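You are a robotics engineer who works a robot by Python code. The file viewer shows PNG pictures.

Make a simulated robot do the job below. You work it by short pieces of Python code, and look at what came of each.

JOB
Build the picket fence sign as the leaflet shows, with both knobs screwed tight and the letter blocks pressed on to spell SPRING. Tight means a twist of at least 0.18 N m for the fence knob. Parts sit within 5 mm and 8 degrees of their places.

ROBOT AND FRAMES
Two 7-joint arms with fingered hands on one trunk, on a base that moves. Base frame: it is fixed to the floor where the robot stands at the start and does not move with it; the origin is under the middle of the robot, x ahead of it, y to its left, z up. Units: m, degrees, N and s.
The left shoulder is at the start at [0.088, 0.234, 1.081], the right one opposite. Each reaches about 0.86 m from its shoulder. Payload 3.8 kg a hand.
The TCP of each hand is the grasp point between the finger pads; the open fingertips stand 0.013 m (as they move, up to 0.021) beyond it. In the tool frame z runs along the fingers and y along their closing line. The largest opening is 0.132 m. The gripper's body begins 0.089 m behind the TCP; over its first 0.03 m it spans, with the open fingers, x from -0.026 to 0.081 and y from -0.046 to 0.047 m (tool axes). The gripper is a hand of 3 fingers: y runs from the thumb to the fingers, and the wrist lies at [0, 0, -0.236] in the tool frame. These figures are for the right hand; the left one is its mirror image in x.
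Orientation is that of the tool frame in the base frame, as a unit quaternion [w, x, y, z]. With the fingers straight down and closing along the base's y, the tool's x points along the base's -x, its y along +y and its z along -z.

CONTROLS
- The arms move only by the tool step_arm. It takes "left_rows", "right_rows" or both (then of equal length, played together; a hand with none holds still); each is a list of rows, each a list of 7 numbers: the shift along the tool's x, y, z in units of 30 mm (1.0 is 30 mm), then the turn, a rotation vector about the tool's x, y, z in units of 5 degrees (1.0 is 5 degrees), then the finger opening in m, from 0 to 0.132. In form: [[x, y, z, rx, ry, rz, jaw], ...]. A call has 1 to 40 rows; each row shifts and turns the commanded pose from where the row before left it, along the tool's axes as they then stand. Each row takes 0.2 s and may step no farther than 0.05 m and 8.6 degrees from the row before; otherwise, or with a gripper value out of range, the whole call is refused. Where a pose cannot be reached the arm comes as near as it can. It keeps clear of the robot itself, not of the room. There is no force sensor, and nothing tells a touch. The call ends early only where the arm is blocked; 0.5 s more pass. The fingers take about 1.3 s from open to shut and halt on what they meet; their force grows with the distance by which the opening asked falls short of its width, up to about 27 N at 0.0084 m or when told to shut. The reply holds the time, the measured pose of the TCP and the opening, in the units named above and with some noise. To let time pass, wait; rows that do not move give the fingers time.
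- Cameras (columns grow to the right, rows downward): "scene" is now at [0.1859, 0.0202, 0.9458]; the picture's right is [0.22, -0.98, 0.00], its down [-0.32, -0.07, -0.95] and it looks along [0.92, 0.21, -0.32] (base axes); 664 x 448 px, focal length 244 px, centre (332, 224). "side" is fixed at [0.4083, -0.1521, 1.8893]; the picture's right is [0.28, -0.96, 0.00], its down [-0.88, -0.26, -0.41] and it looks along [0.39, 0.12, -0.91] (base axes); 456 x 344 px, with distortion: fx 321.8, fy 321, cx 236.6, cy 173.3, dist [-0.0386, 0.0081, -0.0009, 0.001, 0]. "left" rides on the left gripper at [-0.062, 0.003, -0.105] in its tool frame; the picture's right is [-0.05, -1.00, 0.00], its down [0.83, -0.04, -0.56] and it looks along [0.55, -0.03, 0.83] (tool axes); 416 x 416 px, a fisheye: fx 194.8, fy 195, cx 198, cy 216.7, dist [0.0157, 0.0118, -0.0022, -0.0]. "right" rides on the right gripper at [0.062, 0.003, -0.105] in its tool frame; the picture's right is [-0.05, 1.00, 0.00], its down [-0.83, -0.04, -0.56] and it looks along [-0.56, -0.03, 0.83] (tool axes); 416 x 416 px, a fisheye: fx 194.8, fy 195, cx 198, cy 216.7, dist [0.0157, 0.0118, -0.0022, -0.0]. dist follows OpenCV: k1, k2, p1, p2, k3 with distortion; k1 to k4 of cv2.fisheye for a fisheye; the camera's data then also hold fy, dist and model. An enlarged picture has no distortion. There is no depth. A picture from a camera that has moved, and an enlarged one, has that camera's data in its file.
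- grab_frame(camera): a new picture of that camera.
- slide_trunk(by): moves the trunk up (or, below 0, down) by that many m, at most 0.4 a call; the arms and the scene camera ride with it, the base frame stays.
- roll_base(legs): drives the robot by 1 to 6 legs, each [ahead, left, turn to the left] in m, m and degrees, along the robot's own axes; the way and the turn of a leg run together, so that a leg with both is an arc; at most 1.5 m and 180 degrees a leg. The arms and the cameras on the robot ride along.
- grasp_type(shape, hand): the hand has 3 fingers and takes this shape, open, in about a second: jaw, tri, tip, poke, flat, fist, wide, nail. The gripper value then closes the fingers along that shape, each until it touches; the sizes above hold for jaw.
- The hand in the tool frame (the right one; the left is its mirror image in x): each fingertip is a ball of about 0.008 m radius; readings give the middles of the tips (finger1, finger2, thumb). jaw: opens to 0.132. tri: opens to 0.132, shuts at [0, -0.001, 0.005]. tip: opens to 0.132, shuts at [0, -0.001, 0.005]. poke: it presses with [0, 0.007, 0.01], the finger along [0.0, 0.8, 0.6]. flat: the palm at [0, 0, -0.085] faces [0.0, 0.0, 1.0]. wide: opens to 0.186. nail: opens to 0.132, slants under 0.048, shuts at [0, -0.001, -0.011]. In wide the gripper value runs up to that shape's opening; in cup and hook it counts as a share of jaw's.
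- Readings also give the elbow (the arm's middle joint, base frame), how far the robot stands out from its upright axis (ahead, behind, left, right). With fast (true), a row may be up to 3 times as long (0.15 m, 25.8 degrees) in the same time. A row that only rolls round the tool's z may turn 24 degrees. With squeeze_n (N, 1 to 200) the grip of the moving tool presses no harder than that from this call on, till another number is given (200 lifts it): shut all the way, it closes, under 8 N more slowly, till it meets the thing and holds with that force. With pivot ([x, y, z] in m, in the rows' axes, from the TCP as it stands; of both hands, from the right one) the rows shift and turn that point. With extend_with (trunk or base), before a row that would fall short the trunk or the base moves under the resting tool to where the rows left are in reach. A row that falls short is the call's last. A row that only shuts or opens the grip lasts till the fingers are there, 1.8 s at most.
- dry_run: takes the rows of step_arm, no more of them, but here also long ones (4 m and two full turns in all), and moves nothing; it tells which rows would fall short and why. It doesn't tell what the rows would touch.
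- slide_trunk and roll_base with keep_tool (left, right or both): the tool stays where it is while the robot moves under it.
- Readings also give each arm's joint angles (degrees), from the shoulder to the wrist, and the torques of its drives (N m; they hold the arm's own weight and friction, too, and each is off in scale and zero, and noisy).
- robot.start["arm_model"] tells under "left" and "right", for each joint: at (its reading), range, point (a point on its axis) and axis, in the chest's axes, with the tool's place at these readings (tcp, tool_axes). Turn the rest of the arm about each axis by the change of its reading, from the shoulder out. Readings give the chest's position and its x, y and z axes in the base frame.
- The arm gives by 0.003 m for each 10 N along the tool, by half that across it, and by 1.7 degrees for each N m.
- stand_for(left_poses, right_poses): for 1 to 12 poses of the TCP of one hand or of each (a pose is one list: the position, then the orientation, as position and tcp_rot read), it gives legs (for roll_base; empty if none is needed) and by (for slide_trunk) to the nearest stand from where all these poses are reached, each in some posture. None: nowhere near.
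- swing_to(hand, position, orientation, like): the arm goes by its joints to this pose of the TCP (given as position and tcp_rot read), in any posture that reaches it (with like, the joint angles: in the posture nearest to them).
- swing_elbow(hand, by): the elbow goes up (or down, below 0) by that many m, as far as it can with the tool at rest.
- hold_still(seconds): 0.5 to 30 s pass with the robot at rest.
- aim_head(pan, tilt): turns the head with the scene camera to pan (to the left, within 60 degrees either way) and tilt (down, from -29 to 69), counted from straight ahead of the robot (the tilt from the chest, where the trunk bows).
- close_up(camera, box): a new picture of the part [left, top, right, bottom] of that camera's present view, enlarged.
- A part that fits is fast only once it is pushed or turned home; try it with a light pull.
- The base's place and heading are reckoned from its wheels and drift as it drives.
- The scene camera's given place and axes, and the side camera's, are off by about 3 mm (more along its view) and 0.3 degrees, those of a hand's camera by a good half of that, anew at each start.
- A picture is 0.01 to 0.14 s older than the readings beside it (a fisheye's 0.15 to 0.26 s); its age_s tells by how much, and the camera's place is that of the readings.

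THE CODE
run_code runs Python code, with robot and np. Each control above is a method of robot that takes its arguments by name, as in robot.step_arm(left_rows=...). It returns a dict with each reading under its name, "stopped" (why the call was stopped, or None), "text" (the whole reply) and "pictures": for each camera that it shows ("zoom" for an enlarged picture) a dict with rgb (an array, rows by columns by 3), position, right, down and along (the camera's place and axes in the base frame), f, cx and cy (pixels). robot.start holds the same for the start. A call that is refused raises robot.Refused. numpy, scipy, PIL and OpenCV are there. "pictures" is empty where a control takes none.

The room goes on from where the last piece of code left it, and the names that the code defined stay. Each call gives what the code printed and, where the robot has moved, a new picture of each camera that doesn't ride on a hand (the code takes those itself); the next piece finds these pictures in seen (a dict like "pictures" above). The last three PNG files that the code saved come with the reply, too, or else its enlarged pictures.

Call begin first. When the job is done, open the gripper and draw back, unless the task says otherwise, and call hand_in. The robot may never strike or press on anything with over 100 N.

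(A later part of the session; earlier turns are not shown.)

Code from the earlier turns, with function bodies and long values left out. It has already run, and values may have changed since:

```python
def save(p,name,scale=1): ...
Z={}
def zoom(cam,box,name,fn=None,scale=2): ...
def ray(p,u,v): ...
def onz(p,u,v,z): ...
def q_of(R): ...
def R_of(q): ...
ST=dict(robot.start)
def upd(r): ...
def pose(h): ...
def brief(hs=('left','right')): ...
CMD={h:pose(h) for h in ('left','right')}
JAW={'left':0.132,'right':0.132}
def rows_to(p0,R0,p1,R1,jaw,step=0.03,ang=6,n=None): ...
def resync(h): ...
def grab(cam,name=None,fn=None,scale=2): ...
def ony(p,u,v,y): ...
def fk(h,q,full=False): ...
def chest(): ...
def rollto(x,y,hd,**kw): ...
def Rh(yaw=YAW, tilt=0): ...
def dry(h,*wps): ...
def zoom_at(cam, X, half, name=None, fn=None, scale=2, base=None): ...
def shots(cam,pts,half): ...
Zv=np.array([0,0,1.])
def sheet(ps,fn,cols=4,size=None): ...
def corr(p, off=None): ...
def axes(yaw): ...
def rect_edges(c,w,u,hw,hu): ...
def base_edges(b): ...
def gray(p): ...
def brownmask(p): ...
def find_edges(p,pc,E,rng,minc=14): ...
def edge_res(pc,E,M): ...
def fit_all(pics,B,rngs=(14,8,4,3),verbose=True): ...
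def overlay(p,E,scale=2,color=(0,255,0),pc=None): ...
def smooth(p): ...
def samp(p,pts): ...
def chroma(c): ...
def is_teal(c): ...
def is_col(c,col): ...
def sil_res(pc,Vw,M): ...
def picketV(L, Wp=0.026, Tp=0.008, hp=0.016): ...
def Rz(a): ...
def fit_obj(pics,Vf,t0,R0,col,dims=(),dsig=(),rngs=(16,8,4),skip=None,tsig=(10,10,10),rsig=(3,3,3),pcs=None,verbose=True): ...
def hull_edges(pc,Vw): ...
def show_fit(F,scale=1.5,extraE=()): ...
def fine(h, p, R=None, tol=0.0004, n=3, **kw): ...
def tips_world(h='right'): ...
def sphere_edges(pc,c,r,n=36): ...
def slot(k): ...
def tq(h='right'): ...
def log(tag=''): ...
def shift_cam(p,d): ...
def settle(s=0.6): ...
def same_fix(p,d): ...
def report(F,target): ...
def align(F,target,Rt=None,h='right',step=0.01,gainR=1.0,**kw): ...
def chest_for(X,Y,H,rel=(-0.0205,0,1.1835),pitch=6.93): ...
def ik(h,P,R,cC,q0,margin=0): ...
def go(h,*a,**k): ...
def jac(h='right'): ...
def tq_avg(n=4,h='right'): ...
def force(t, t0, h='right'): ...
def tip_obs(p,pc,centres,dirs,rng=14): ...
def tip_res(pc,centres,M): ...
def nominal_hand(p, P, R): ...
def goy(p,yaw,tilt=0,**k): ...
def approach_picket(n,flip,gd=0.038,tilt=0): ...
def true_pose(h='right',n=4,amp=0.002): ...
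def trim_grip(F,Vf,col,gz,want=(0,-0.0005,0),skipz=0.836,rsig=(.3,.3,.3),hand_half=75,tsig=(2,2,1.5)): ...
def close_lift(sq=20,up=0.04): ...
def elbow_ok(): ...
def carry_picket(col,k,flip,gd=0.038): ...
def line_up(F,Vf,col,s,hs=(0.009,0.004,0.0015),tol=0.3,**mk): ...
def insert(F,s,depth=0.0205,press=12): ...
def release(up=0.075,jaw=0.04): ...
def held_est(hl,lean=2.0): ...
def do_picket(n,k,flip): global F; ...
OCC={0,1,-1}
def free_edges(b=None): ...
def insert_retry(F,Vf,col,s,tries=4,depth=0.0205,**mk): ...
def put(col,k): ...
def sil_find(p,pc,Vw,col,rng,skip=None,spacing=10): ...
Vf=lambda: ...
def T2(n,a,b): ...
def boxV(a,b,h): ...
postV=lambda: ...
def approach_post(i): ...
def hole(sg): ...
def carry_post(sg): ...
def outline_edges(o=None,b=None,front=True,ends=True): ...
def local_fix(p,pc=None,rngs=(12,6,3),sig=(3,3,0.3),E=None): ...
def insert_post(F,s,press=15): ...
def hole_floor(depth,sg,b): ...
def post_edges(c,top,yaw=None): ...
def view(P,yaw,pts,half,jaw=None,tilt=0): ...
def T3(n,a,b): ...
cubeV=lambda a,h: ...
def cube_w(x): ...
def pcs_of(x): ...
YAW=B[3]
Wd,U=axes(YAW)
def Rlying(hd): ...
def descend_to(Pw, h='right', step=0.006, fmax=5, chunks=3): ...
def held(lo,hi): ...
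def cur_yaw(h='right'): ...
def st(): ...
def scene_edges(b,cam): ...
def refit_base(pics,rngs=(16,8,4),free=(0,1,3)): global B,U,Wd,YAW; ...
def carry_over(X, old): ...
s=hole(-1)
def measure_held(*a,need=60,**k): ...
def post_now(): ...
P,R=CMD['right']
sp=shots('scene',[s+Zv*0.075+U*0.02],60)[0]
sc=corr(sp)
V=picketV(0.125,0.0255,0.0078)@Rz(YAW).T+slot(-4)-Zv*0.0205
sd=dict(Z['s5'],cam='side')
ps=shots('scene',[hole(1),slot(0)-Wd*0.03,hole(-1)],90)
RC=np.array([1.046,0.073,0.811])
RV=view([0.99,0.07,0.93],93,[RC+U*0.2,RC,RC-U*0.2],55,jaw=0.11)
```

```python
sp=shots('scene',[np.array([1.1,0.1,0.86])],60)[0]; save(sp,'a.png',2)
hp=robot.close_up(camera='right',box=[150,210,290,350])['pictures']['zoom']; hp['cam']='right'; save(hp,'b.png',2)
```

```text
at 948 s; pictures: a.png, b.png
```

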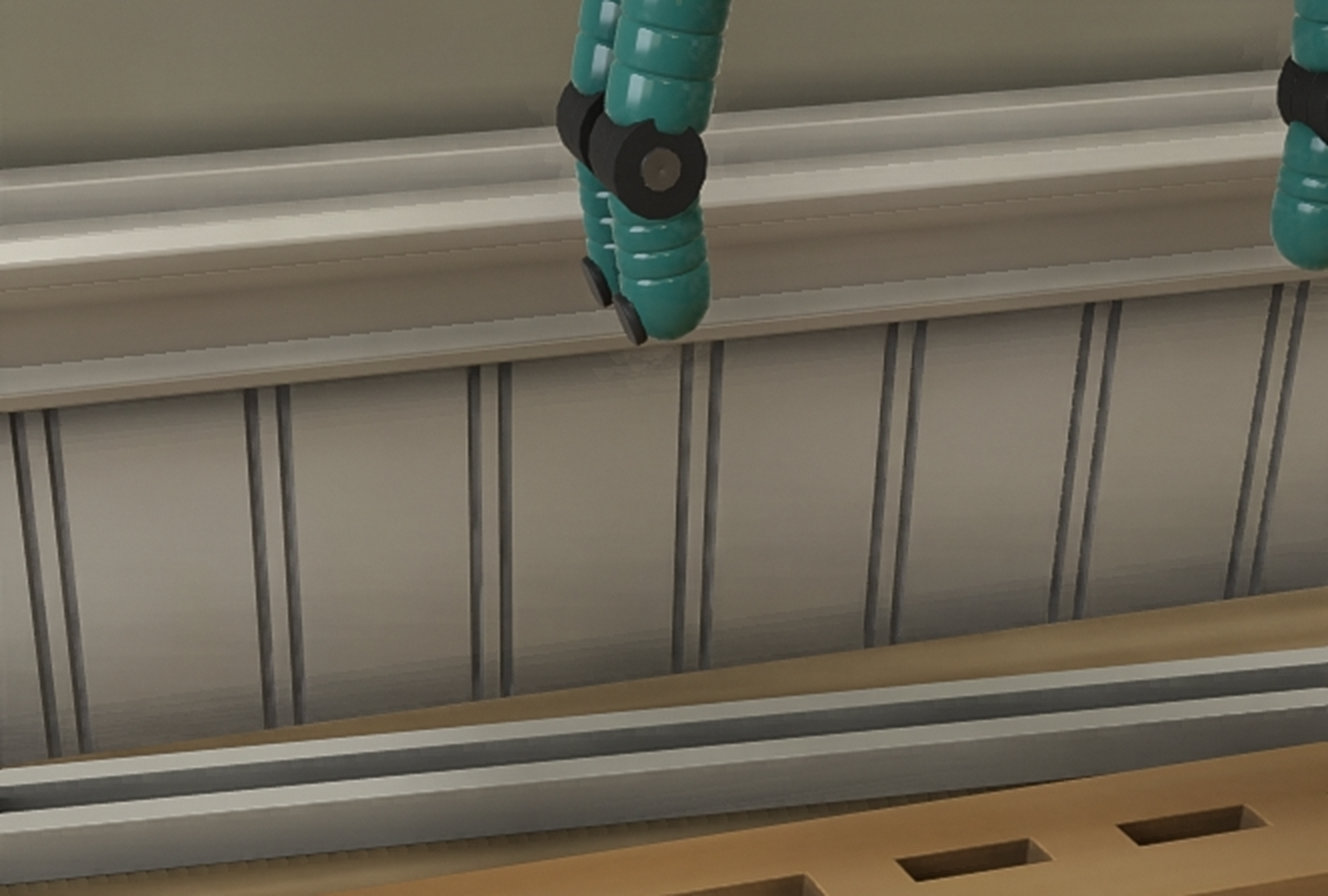

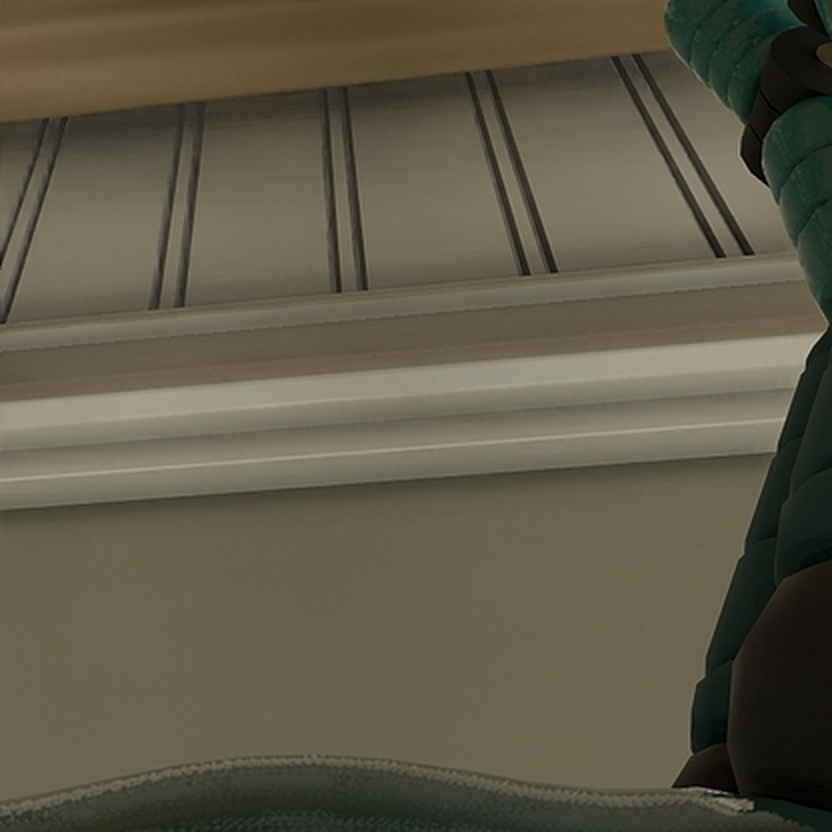

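```python
def plane(pc,a,b):
    o,d1=ray(pc,*a); _,d2=ray(pc,*b); n=np.cross(d1,d2); return n/np.linalg.norm(n),o
def line_at_y(pl1,pl2,y): return np.linalg.solve(np.array([pl1[0],pl2[0],[0,1,0]]),np.array([pl1[0]@pl1[1],pl2[0]@pl2[1],y]))
sc,hc=corr(sp),corr(hp)
print('nose',line_at_y(plane(sc,(0,133.5),(635,75)),plane(hc,(0,200),(410,166.5)),0.07))
print('lower edge',line_at_y(plane(sc,(0,206),(635,142.5)),plane(hc,(0,161.5),(395,126)),0.07))
RV2=view([1.03,0.19,0.90],3,[RC+U*0.195],60,jaw=0.09); st()
RV2+=view([1.035,0.05,0.90],3,[RC],60); st()
RV2+=view([1.03,-0.10,0.90],3,[RC-U*0.195],60); st()
sheet(RV2,'a.png',3,500)
```

```text
nose [1.1067 0.07   0.906 ]
lower edge [1.1194 0.07   0.8725]
[1.0244 0.1903 0.9   ] [77.4, 45.0, -58.6, 45.2, 79.0, -88.8, 38.5] elbow [0.7833, 0.0161, 1.1476]
[1.037  0.0486 0.9006] [68.7, 62.0, -55.8, 54.9, 83.4, -87.7, 30.0] elbow [0.7715, -0.0902, 1.1522]
[ 1.0296 -0.1007  0.8987] [58.2, 74.8, -50.7, 53.6, 88.0, -85.4, 14.7] elbow [0.7431, -0.1619, 1.1603]
at 961 s; pictures: scene, side, a.png
```

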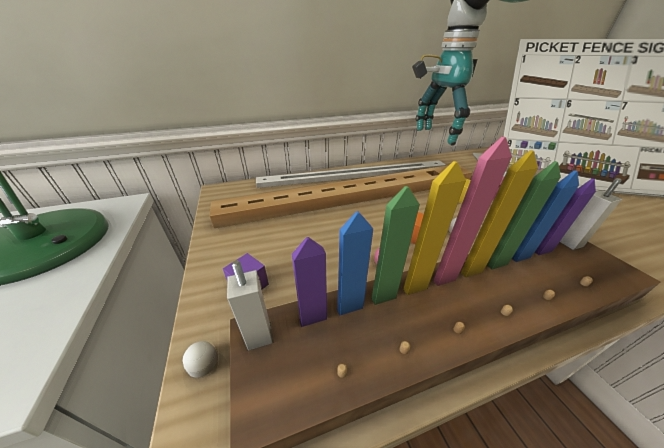

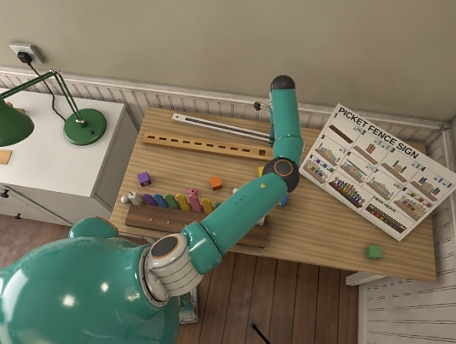

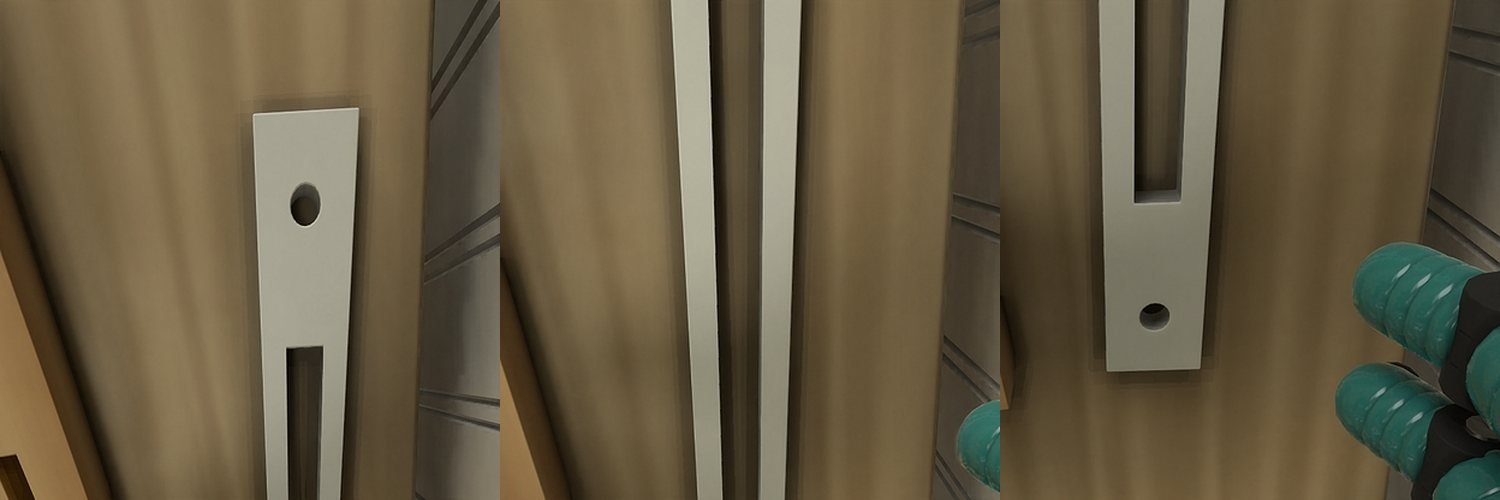

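```python
go('right',[0.97,-0.08,0.93],jaw=0.04,quiet=True); goy([0.86,0.2,0.96],100)
ims=[]
def prof_img(tag):
    Pt,R=true_pose(n=2); p=shots('scene',[Pt-R[:,2]*0.06],105)[0]; pc=corr(p); E=[]
    for y in np.arange(-0.08,0.081,0.02): E.append((Pt+R@[0,y,0.02],Pt+R@[0,y,-0.16]))
    for z in np.arange(-0.16,0.021,0.02): E.append((Pt+R@[0,-0.08,z],Pt+R@[0,0.08,z]))
    im=overlay(p,E,2,pc=pc); print(tag,ST['right_gripper_width'],ST['right_fingertips']); return im.crop((260,0,1060,896))
cam=seen['scene']['position']; yw=np.degrees(np.arctan2(0.2-cam[1],0.86-cam[0]))+90
goy([0.86,0.2,0.96],yw,jaw=0.037); ims.append(prof_img('jaw'))
upd(robot.grasp_type(shape='nail',hand='right')); JAW['right']=0.132
go('right',jaw=0.037,extra=2,quiet=True); ims.append(prof_img('nail'))
sheet(ims,'a.png',2)
rc=[corr(p) for p in RV2]; k=416/500
for n,i,uv in [('holeL',0,(305,204)),('endL f',0,(253,114)),('endL b',0,(359,108)),('slotL f',0,(286,348)),('slotL b',0,(323,345)),('hL f',0,(290,205)),('hL b',0,(320,204)),('holeR',2,(154,316)),('endR f',2,(107,371)),('endR b',2,(200,369)),('slotR f',2,(135,203)),('slotR b',2,(181,202)),('mid f',1,(183,250)),('mid b',1,(296,250))]:
    print(n,onz(rc[i],uv[0]*k,uv[1]*k,0.811))
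```

```text
jaw 0.037 [[0.0119, 0.0274, 0.0056], [-0.0126, 0.0272, 0.0049], [-0.0004, -0.0277, 0.0032]]
nail 0.0367 [[0.0119, 0.0263, -0.0104], [-0.0119, 0.0258, -0.0108], [0.0002, -0.0278, -0.0123]]
holeL [1.036  0.2953 0.811 ]
endL f [1.0204 0.3136 0.811 ]
endL b [1.0505 0.3146 0.811 ]
slotL f [1.0308 0.2592 0.811 ]
slotL b [1.0437 0.26   0.811 ]
hL f [1.0314 0.2951 0.811 ]
hL b [1.0406 0.2952 0.811 ]
holeR [ 1.0495 -0.1331  0.811 ]
endR f [ 1.0354 -0.1527  0.811 ]
endR b [ 1.0654 -0.1519  0.811 ]
slotR f [ 1.0424 -0.0983  0.811 ]
slotR b [ 1.0552 -0.098   0.811 ]
mid f [1.0269 0.0841 0.811 ]
mid b [1.0584 0.0842 0.811 ]
at 974 s; pictures: scene, side, a.png
```

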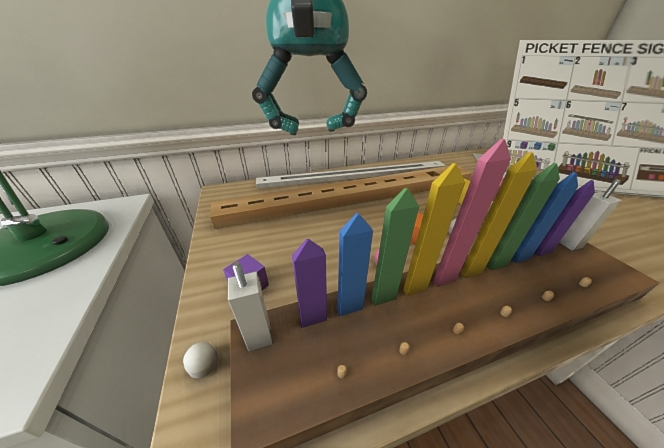

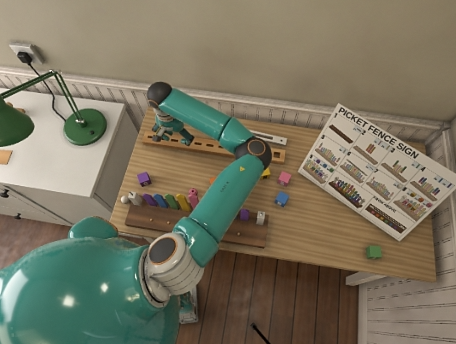

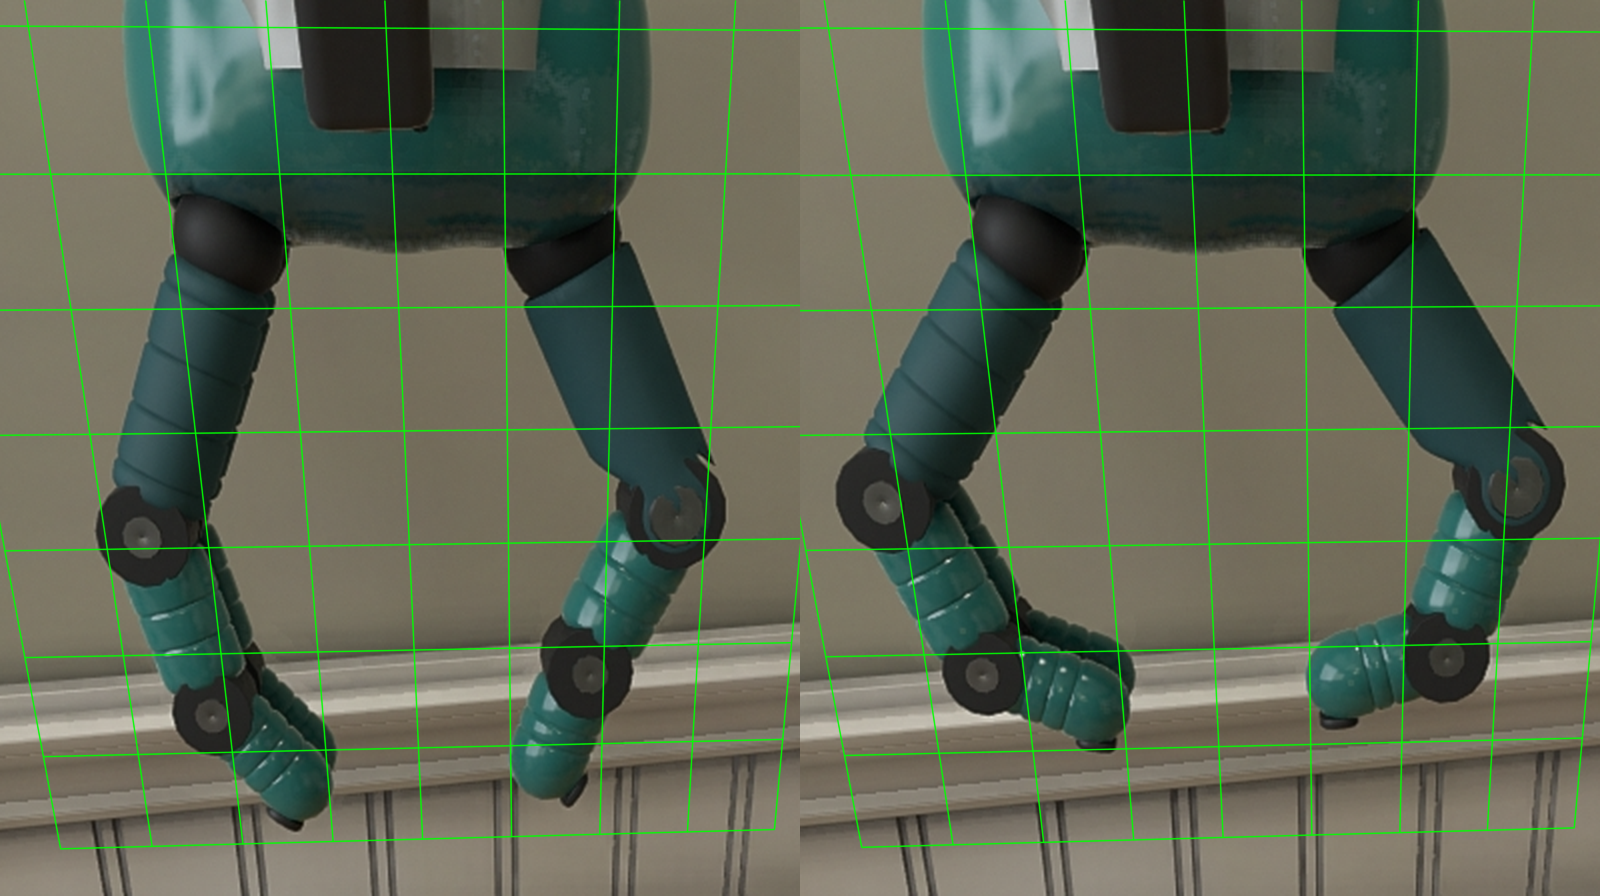

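```python
RC=np.array([1.0428,0.081,0.811]); RY=1.8
goy([0.97,0.081,0.90],RY,jaw=0.042); st()
Pt,R=true_pose(n=2); off=Pt-CMD['right'][0]; print(off)
goy(np.array([1.015,0.081,0.86])-off,RY,step=0.015); t0=tq_avg(2)
goy(np.array([1.022,0.081,0.826])-off,RY,step=0.008,extra=2); print(force(tq_avg(2),t0),pose('right')[0]); t0=tq_avg(2)
goy(np.array([1.033,0.081,0.822])-off,RY,step=0.005,extra=2); print(force(tq_avg(2),t0),pose('right')[0])
goy(np.array([1.0428,0.081,0.820])-off,RY,step=0.004,extra=2); print(force(tq_avg(2),t0),pose('right')[0]); st()
Pt,R=true_pose(n=2,amp=-0.002); print(Pt)
hp=nominal_hand(shots('right',[RC+U*0.03],95)[0],Pt,R); hc=corr(hp)
def railV(L=0.464,Wr=0.030,Tr=0.012): return boxV(Wr,L,Tr)
Vw=railV()@Rz(RY).T+np.array([RC[0],RC[1],0.801])
E=[(Vw[i]*(1-t)+Vw[j]*t,Vw[i]*(1-t-0.05)+Vw[j]*(t+0.05)) for i,j in((4,5),(6,7)) for t in np.arange(0.2,0.9,0.05)]
overlay(hp,E,2.2,pc=hc).save('a.png')
save(shots('scene',[RC+Zv*0.04],50)[0],'b.png',1.6)
```

```text
[0.9726 0.0802 0.8991] [62.0, 67.7, -51.9, 78.8, 82.8, -88.5, 47.8] elbow [0.7577, -0.1284, 1.1484]
[ 0.0022 -0.001  -0.0002]
[-0.1 -0.1 -0. ] [1.0215 0.0817 0.8265]
[ 0.1 -0.1 -0.3] [1.0308 0.0806 0.8205]
[11.6  1.5  0. ] [1.0387 0.0817 0.8184]
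[1.0387 0.0817 0.8184] [64.5, 52.2, -54.5, 47.0, 77.3, -80.2, 30.4] elbow [0.7702, -0.0518, 1.1104]
[1.0375 0.0818 0.8185]
at 989 s; pictures: scene, side, a.png, b.png
```

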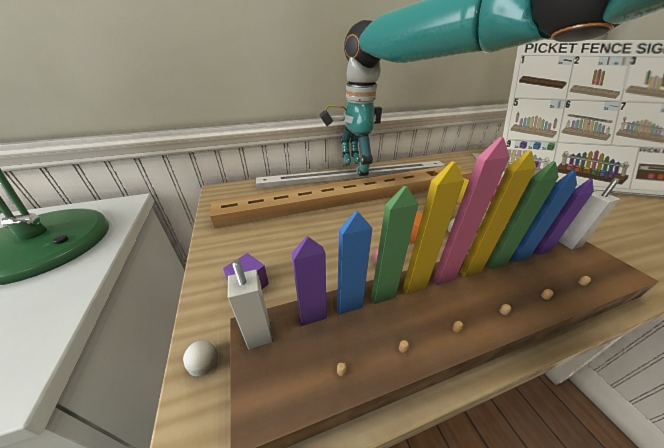

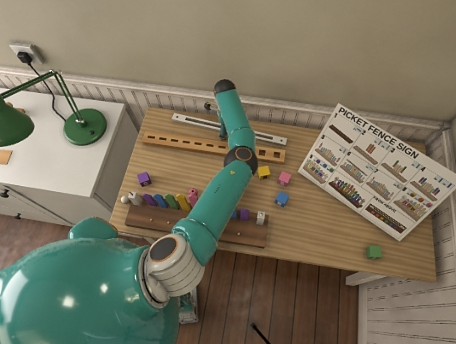

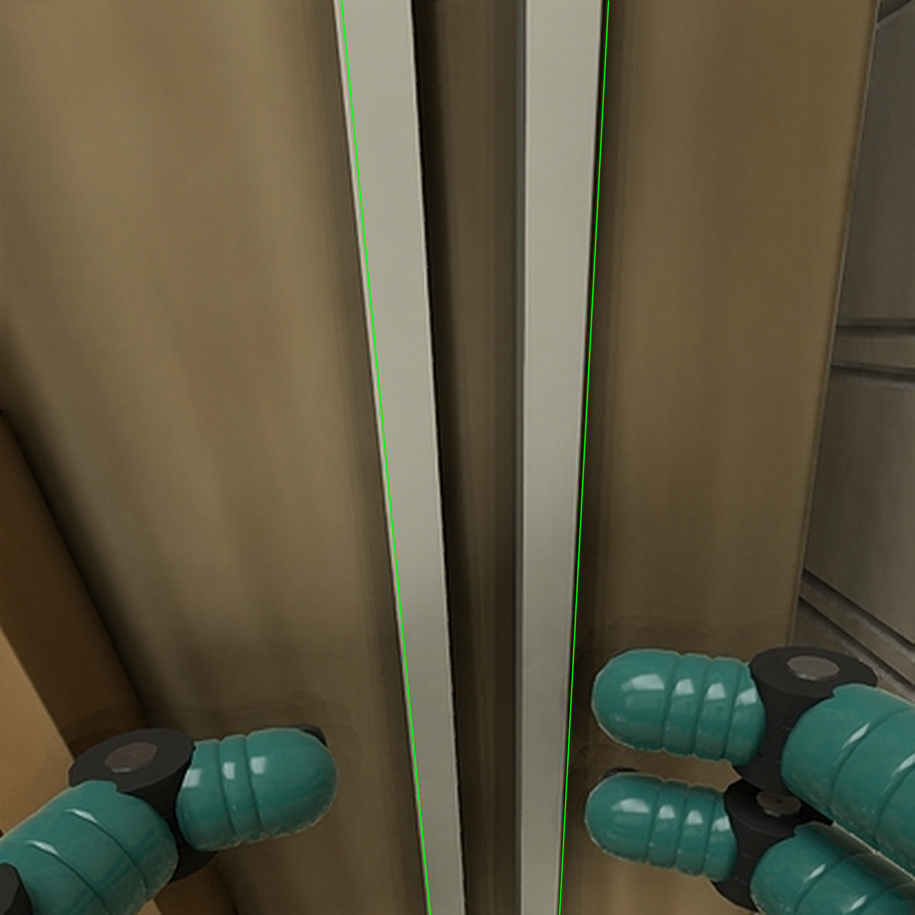

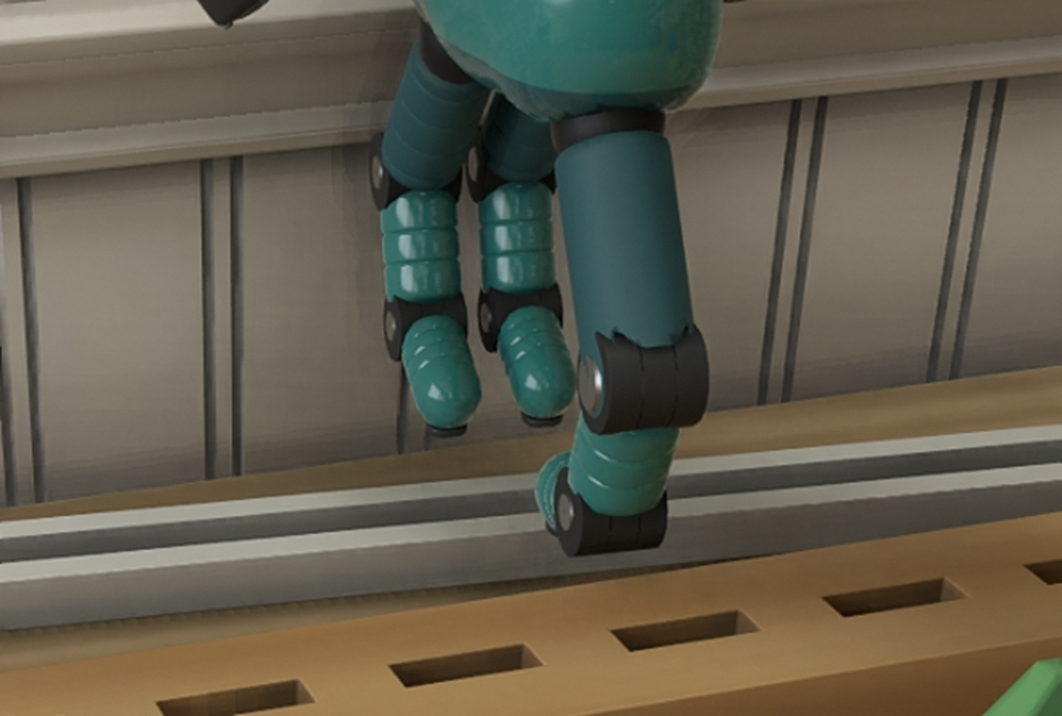

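```python
def at(Pw,step=0.003,show=True):
    go('right',np.array(Pw)-off,step=step,quiet=True,extra=2); f=force(tq_avg(2),t0)
    if show: print(np.array(Pw),'meas',pose('right')[0],'force',f)
    return f
f=at([1.034,0.081,0.819]); t0=tq_avg(3)
for Pw in ([1.035,0.081,0.814],[1.037,0.081,0.811],[1.039,0.081,0.808],[1.041,0.081,0.806],[1.0415,0.081,0.804],[1.0415,0.081,0.802],[1.0415,0.081,0.800],[1.0415,0.081,0.798]):
    f=at(Pw)
    if f[0]>4 or f[2]<-2.5: break
save(shots('right',[RC+U*0.01],80)[0],'a.png',1.8); save(shots('scene',[RC+Zv*0.03],50)[0],'b.png',1.6)
```

```text
[1.034 0.081 0.819] meas [1.0323 0.0809 0.8184] force [-0.1  0.  -1.2]
[1.035 0.081 0.814] meas [1.034  0.0817 0.8131] force [ 0.   0.2 -0.4]
[1.037 0.081 0.811] meas [1.0354 0.0811 0.8102] force [ 0.   0.  -0.2]
[1.039 0.081 0.808] meas [1.0382 0.0807 0.8071] force [ 0.1  0.3 -0.8]
[1.041 0.081 0.806] meas [1.0395 0.0831 0.805 ] force [-0.2  0.1 -0.4]
[1.0415 0.081  0.804 ] meas [1.0398 0.0812 0.8033] force [ 0.  -0.1  0.3]
[1.0415 0.081  0.802 ] meas [1.0398 0.0811 0.8016] force [-0.   0.2 -0.1]
[1.0415 0.081  0.8   ] meas [1.0417 0.0813 0.8   ] force [-0.1  0.1  0.1]
[1.0415 0.081  0.798 ] meas [1.0407 0.0816 0.7965] force [-0.1  0.5 -1.2]
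at 1004 s; pictures: scene, side, a.png, b.png
```

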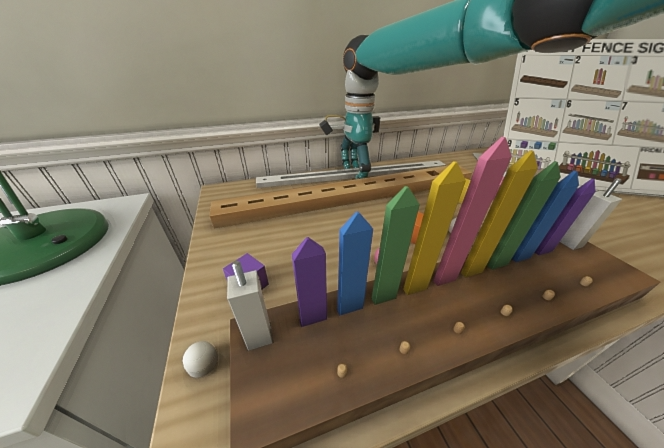

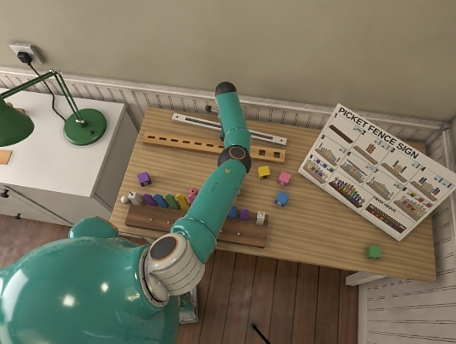

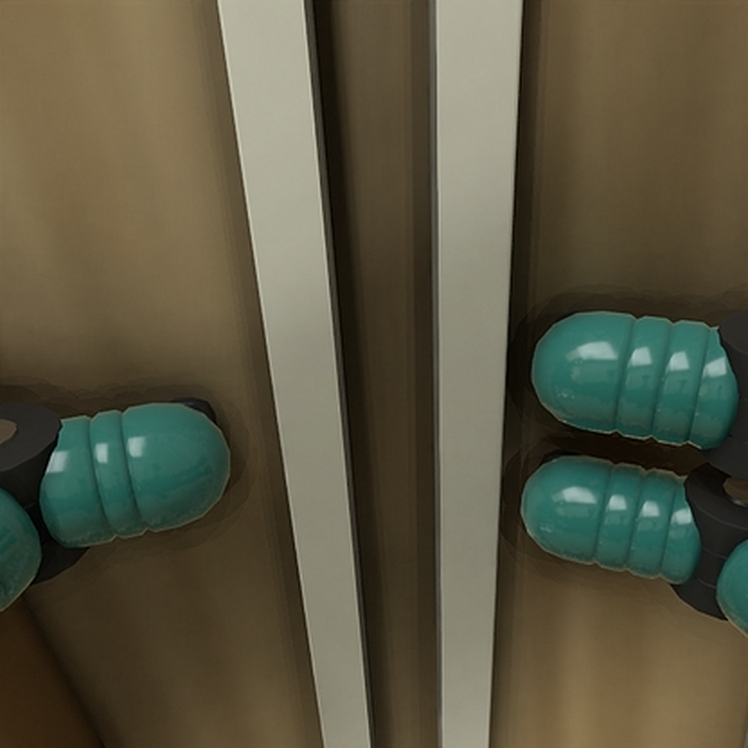

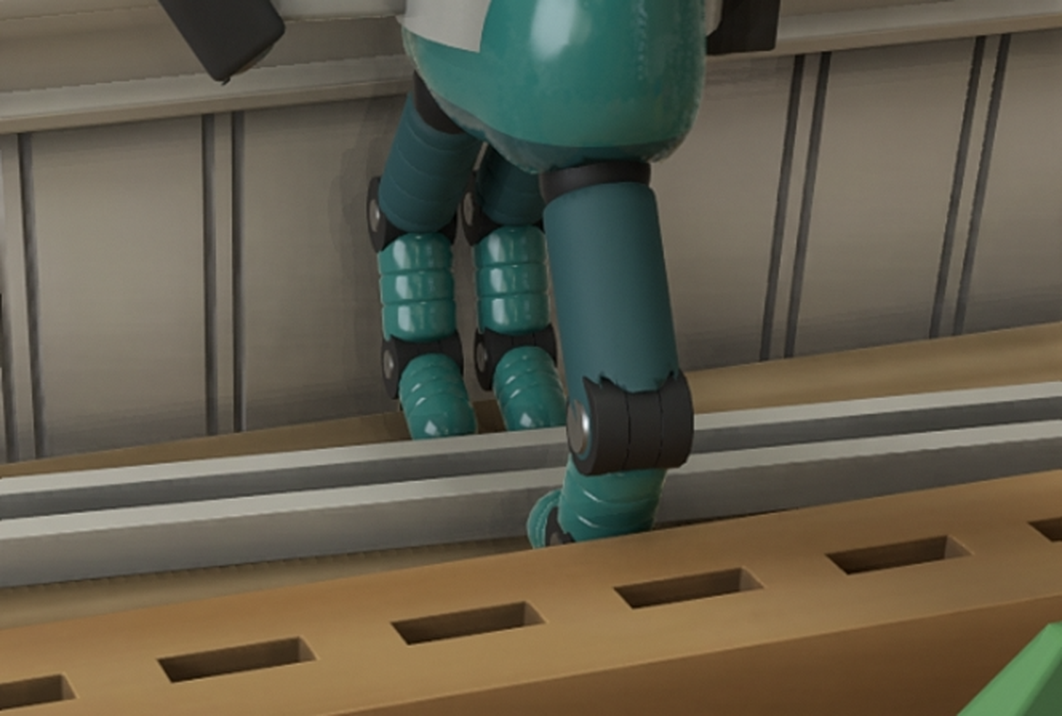

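```python
for z in (0.7965,0.795,0.7935,0.792):
    f=at([1.0425,0.081,z])
    if f[2]<-3: break
zc=z+abs(f[2])/2500; print('contact at',zc)
at([1.0425,0.081,zc-0.0003])
go('right',jaw=0.0,squeeze_n=6,extra=3,quiet=True); print(ST['right_gripper_width'],ST['right_fingertips'])
at([1.040,0.081,zc+0.004]); at([1.034,0.081,zc+0.010])
go('right',jaw=0.0,squeeze_n=12,extra=3,quiet=True)
ims=[]
for i in range(2):
    settle(1 if i==0 else 15); print(ST['right_gripper_width'],ST['right_fingertips'])
    ims+=shots('right',[pose('right')[0]],80)+shots('scene',[RC+Zv*0.02],110)
sheet(ims,'a.png',2,620)
```

```text
[1.0425 0.081  0.7965] meas [1.0419 0.0819 0.7971] force [ 0.2  0.7 -4.3]
contact at 0.79822
[1.0425 0.081  0.7979] meas [1.0417 0.0815 0.7969] force [ 0.3  0.5 -3. ]
0.026 [[0.012, 0.0198, -0.0105], [-0.012, 0.0196, -0.0109], [0.0004, -0.023, -0.0117]]
[1.04   0.081  0.8022] meas [1.0394 0.082  0.8001] force [ 0.1  0.5 -0.2]
[1.034  0.081  0.8082] meas [1.0339 0.0824 0.8068] force [-0.   0.4  0. ]
0.0243 [[0.012, 0.0196, -0.011], [-0.0119, 0.0186, -0.0113], [-0.0003, -0.0227, -0.0118]]
0.0243 [[0.012, 0.0196, -0.011], [-0.0119, 0.0186, -0.0113], [-0.0003, -0.0227, -0.0118]]
at 1029 s; pictures: scene, side, a.png
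```

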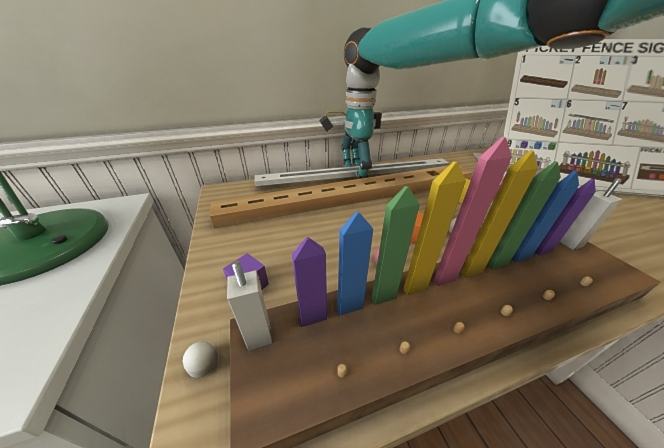

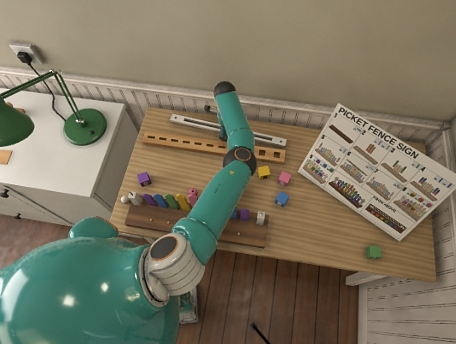

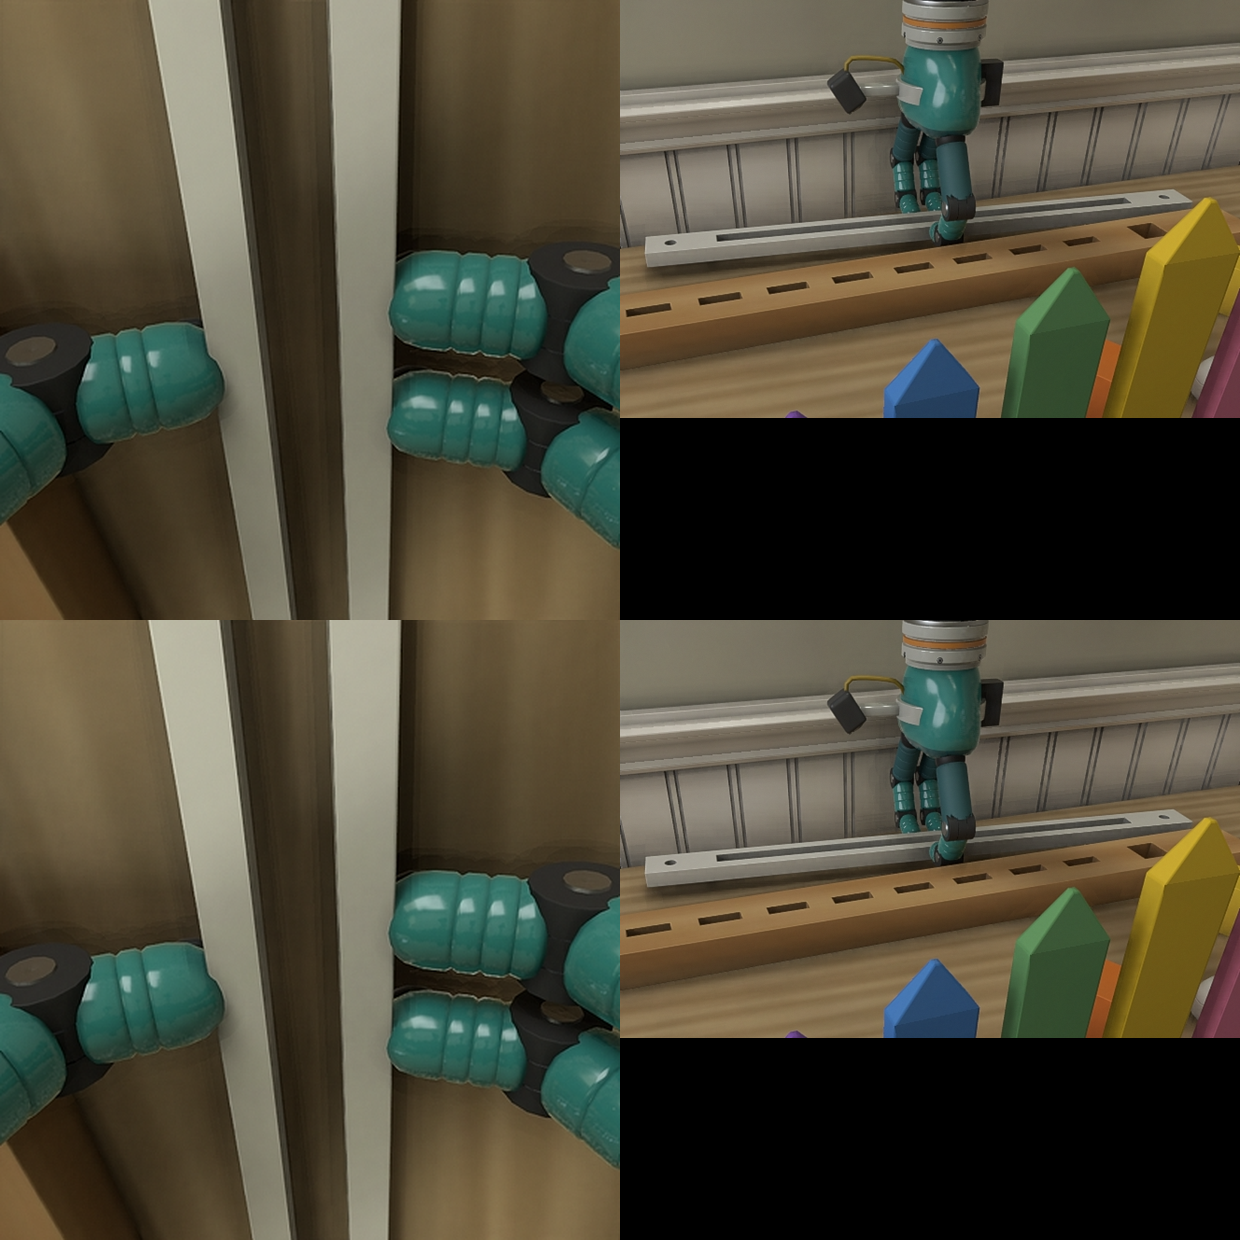

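```python
for Pw in ([1.026,0.081,0.822],[1.02,0.081,0.842],[1.0,0.081,0.86]):
    at(Pw,step=0.005); held(0.02,0.03)
goy([0.84,0.085,0.868],YAW,step=0.012,ang=1); held(0.02,0.03); st()
r=rollto(0.27,0.16,14,keep_tool='right'); held(0.02,0.03); st(); print(ST['right_fingertips'])
upd(robot.aim_head(pan=-24,tilt=36)); settle()
ps=shots('scene',[hole(1),slot(0)-Wd*0.03,hole(-1)],80); Bo=refit_base(ps,free=(0,1,2,3),rngs=(24,16,8,4))
sheet([overlay(p,outline_edges(),1) for p in ps]+shots('right',[pose('right')[0]],80),'a.png',2)
```

```text
[1.026 0.081 0.822] meas [1.0248 0.0811 0.8188] force [0.1 0.2 0.9]
[1.02  0.081 0.842] meas [1.0191 0.081  0.841 ] force [0.2 0.3 0.6]
[1.    0.081 0.86 ] meas [0.9989 0.0814 0.8575] force [0.1 0.2 0.8]
[0.8411 0.0854 0.8682] [50.0, 76.8, -50.8, 111.5, 80.8, -82.6, 64.3] elbow [0.724, -0.1833, 1.1469]
robot [0.2696, 0.1602, 13.7]
[0.843  0.0855 0.8682] [70.2, 44.8, -58.2, 76.1, 75.2, -89.7, 48.4] elbow [0.6514, -0.1454, 1.1105]
[[0.012, 0.0196, -0.011], [-0.0119, 0.0186, -0.0113], [-0.0003, -0.0227, -0.0118]]
base [681.77  72.5  835.08   7.7 ] moved [ 0.42 -0.5   0.76  0.01] n 131 med 0.068
at 1044 s; pictures: scene, side, a.png
```

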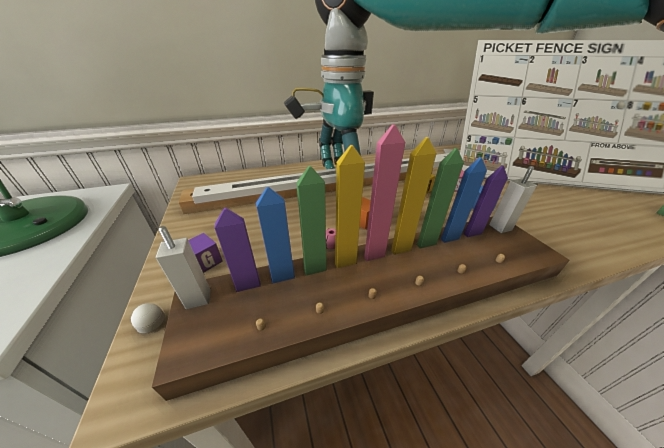

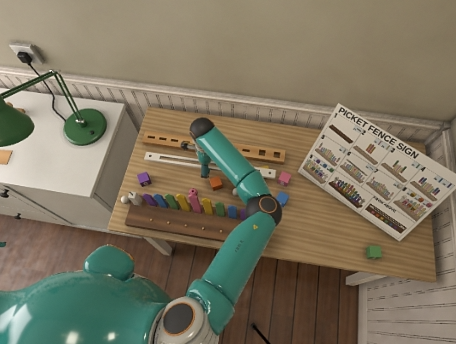

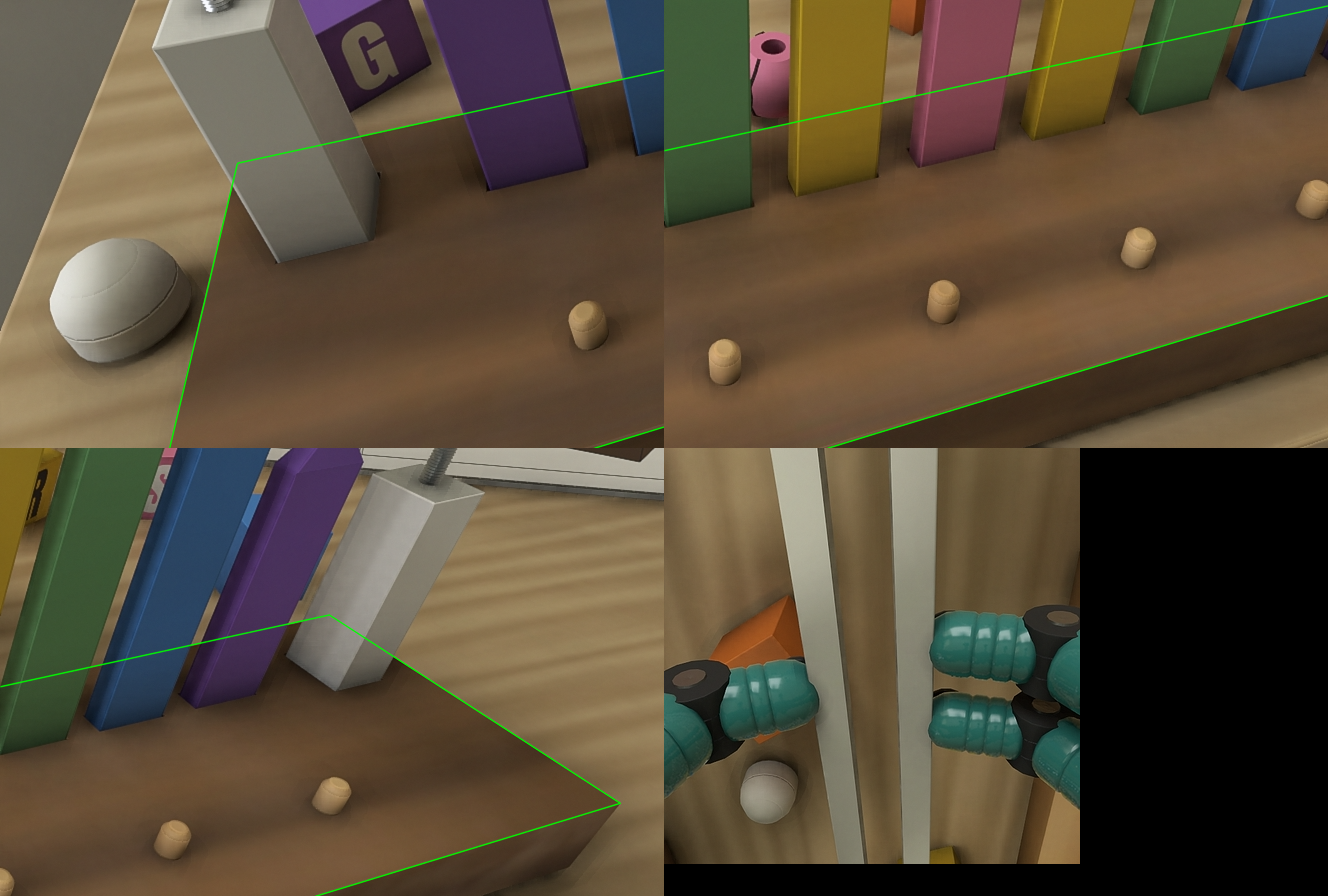

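```python
upd(robot.swing_elbow(hand='right',by=0.07)); held(0.02,0.03)
C=slot(0)
goy([0.78,0.085,0.88],YAW,step=0.012); held(0.02,0.03)
goy([0.77,0.084,1.017],YAW,step=0.012); held(0.02,0.03); st()
goy([C[0]+0.002,C[1],1.015],YAW,step=0.01); held(0.02,0.03); st(); settle(1)
Pt,R=true_pose(n=2); print(Pt-CMD['right'][0])
bs=grab('scene')
eL=zoom_at('scene',hole(1)+Zv*0.185,50,base=bs); eR=zoom_at('scene',hole(-1)+Zv*0.185,40,base=bs); hm=nominal_hand(shots('right',[C+Zv*0.17],110)[0],Pt,R)
sheet([eL,eR],'a.png',2); save(hm,'b.png',2.4)
```

```text
[0.7685 0.0839 1.0149] [98.4, 62.6, -81.5, 99.2, 102.2, -85.1, 62.7] elbow [0.6413, -0.1847, 1.2728]
[0.6833 0.0711 1.0145] [98.0, 69.5, -79.4, 119.7, 102.2, -83.5, 76.4] elbow [0.6269, -0.2215, 1.2813]
[ 0.0007 -0.001  -0.0009]
at 1056 s; pictures: scene, side, a.png, b.png
```

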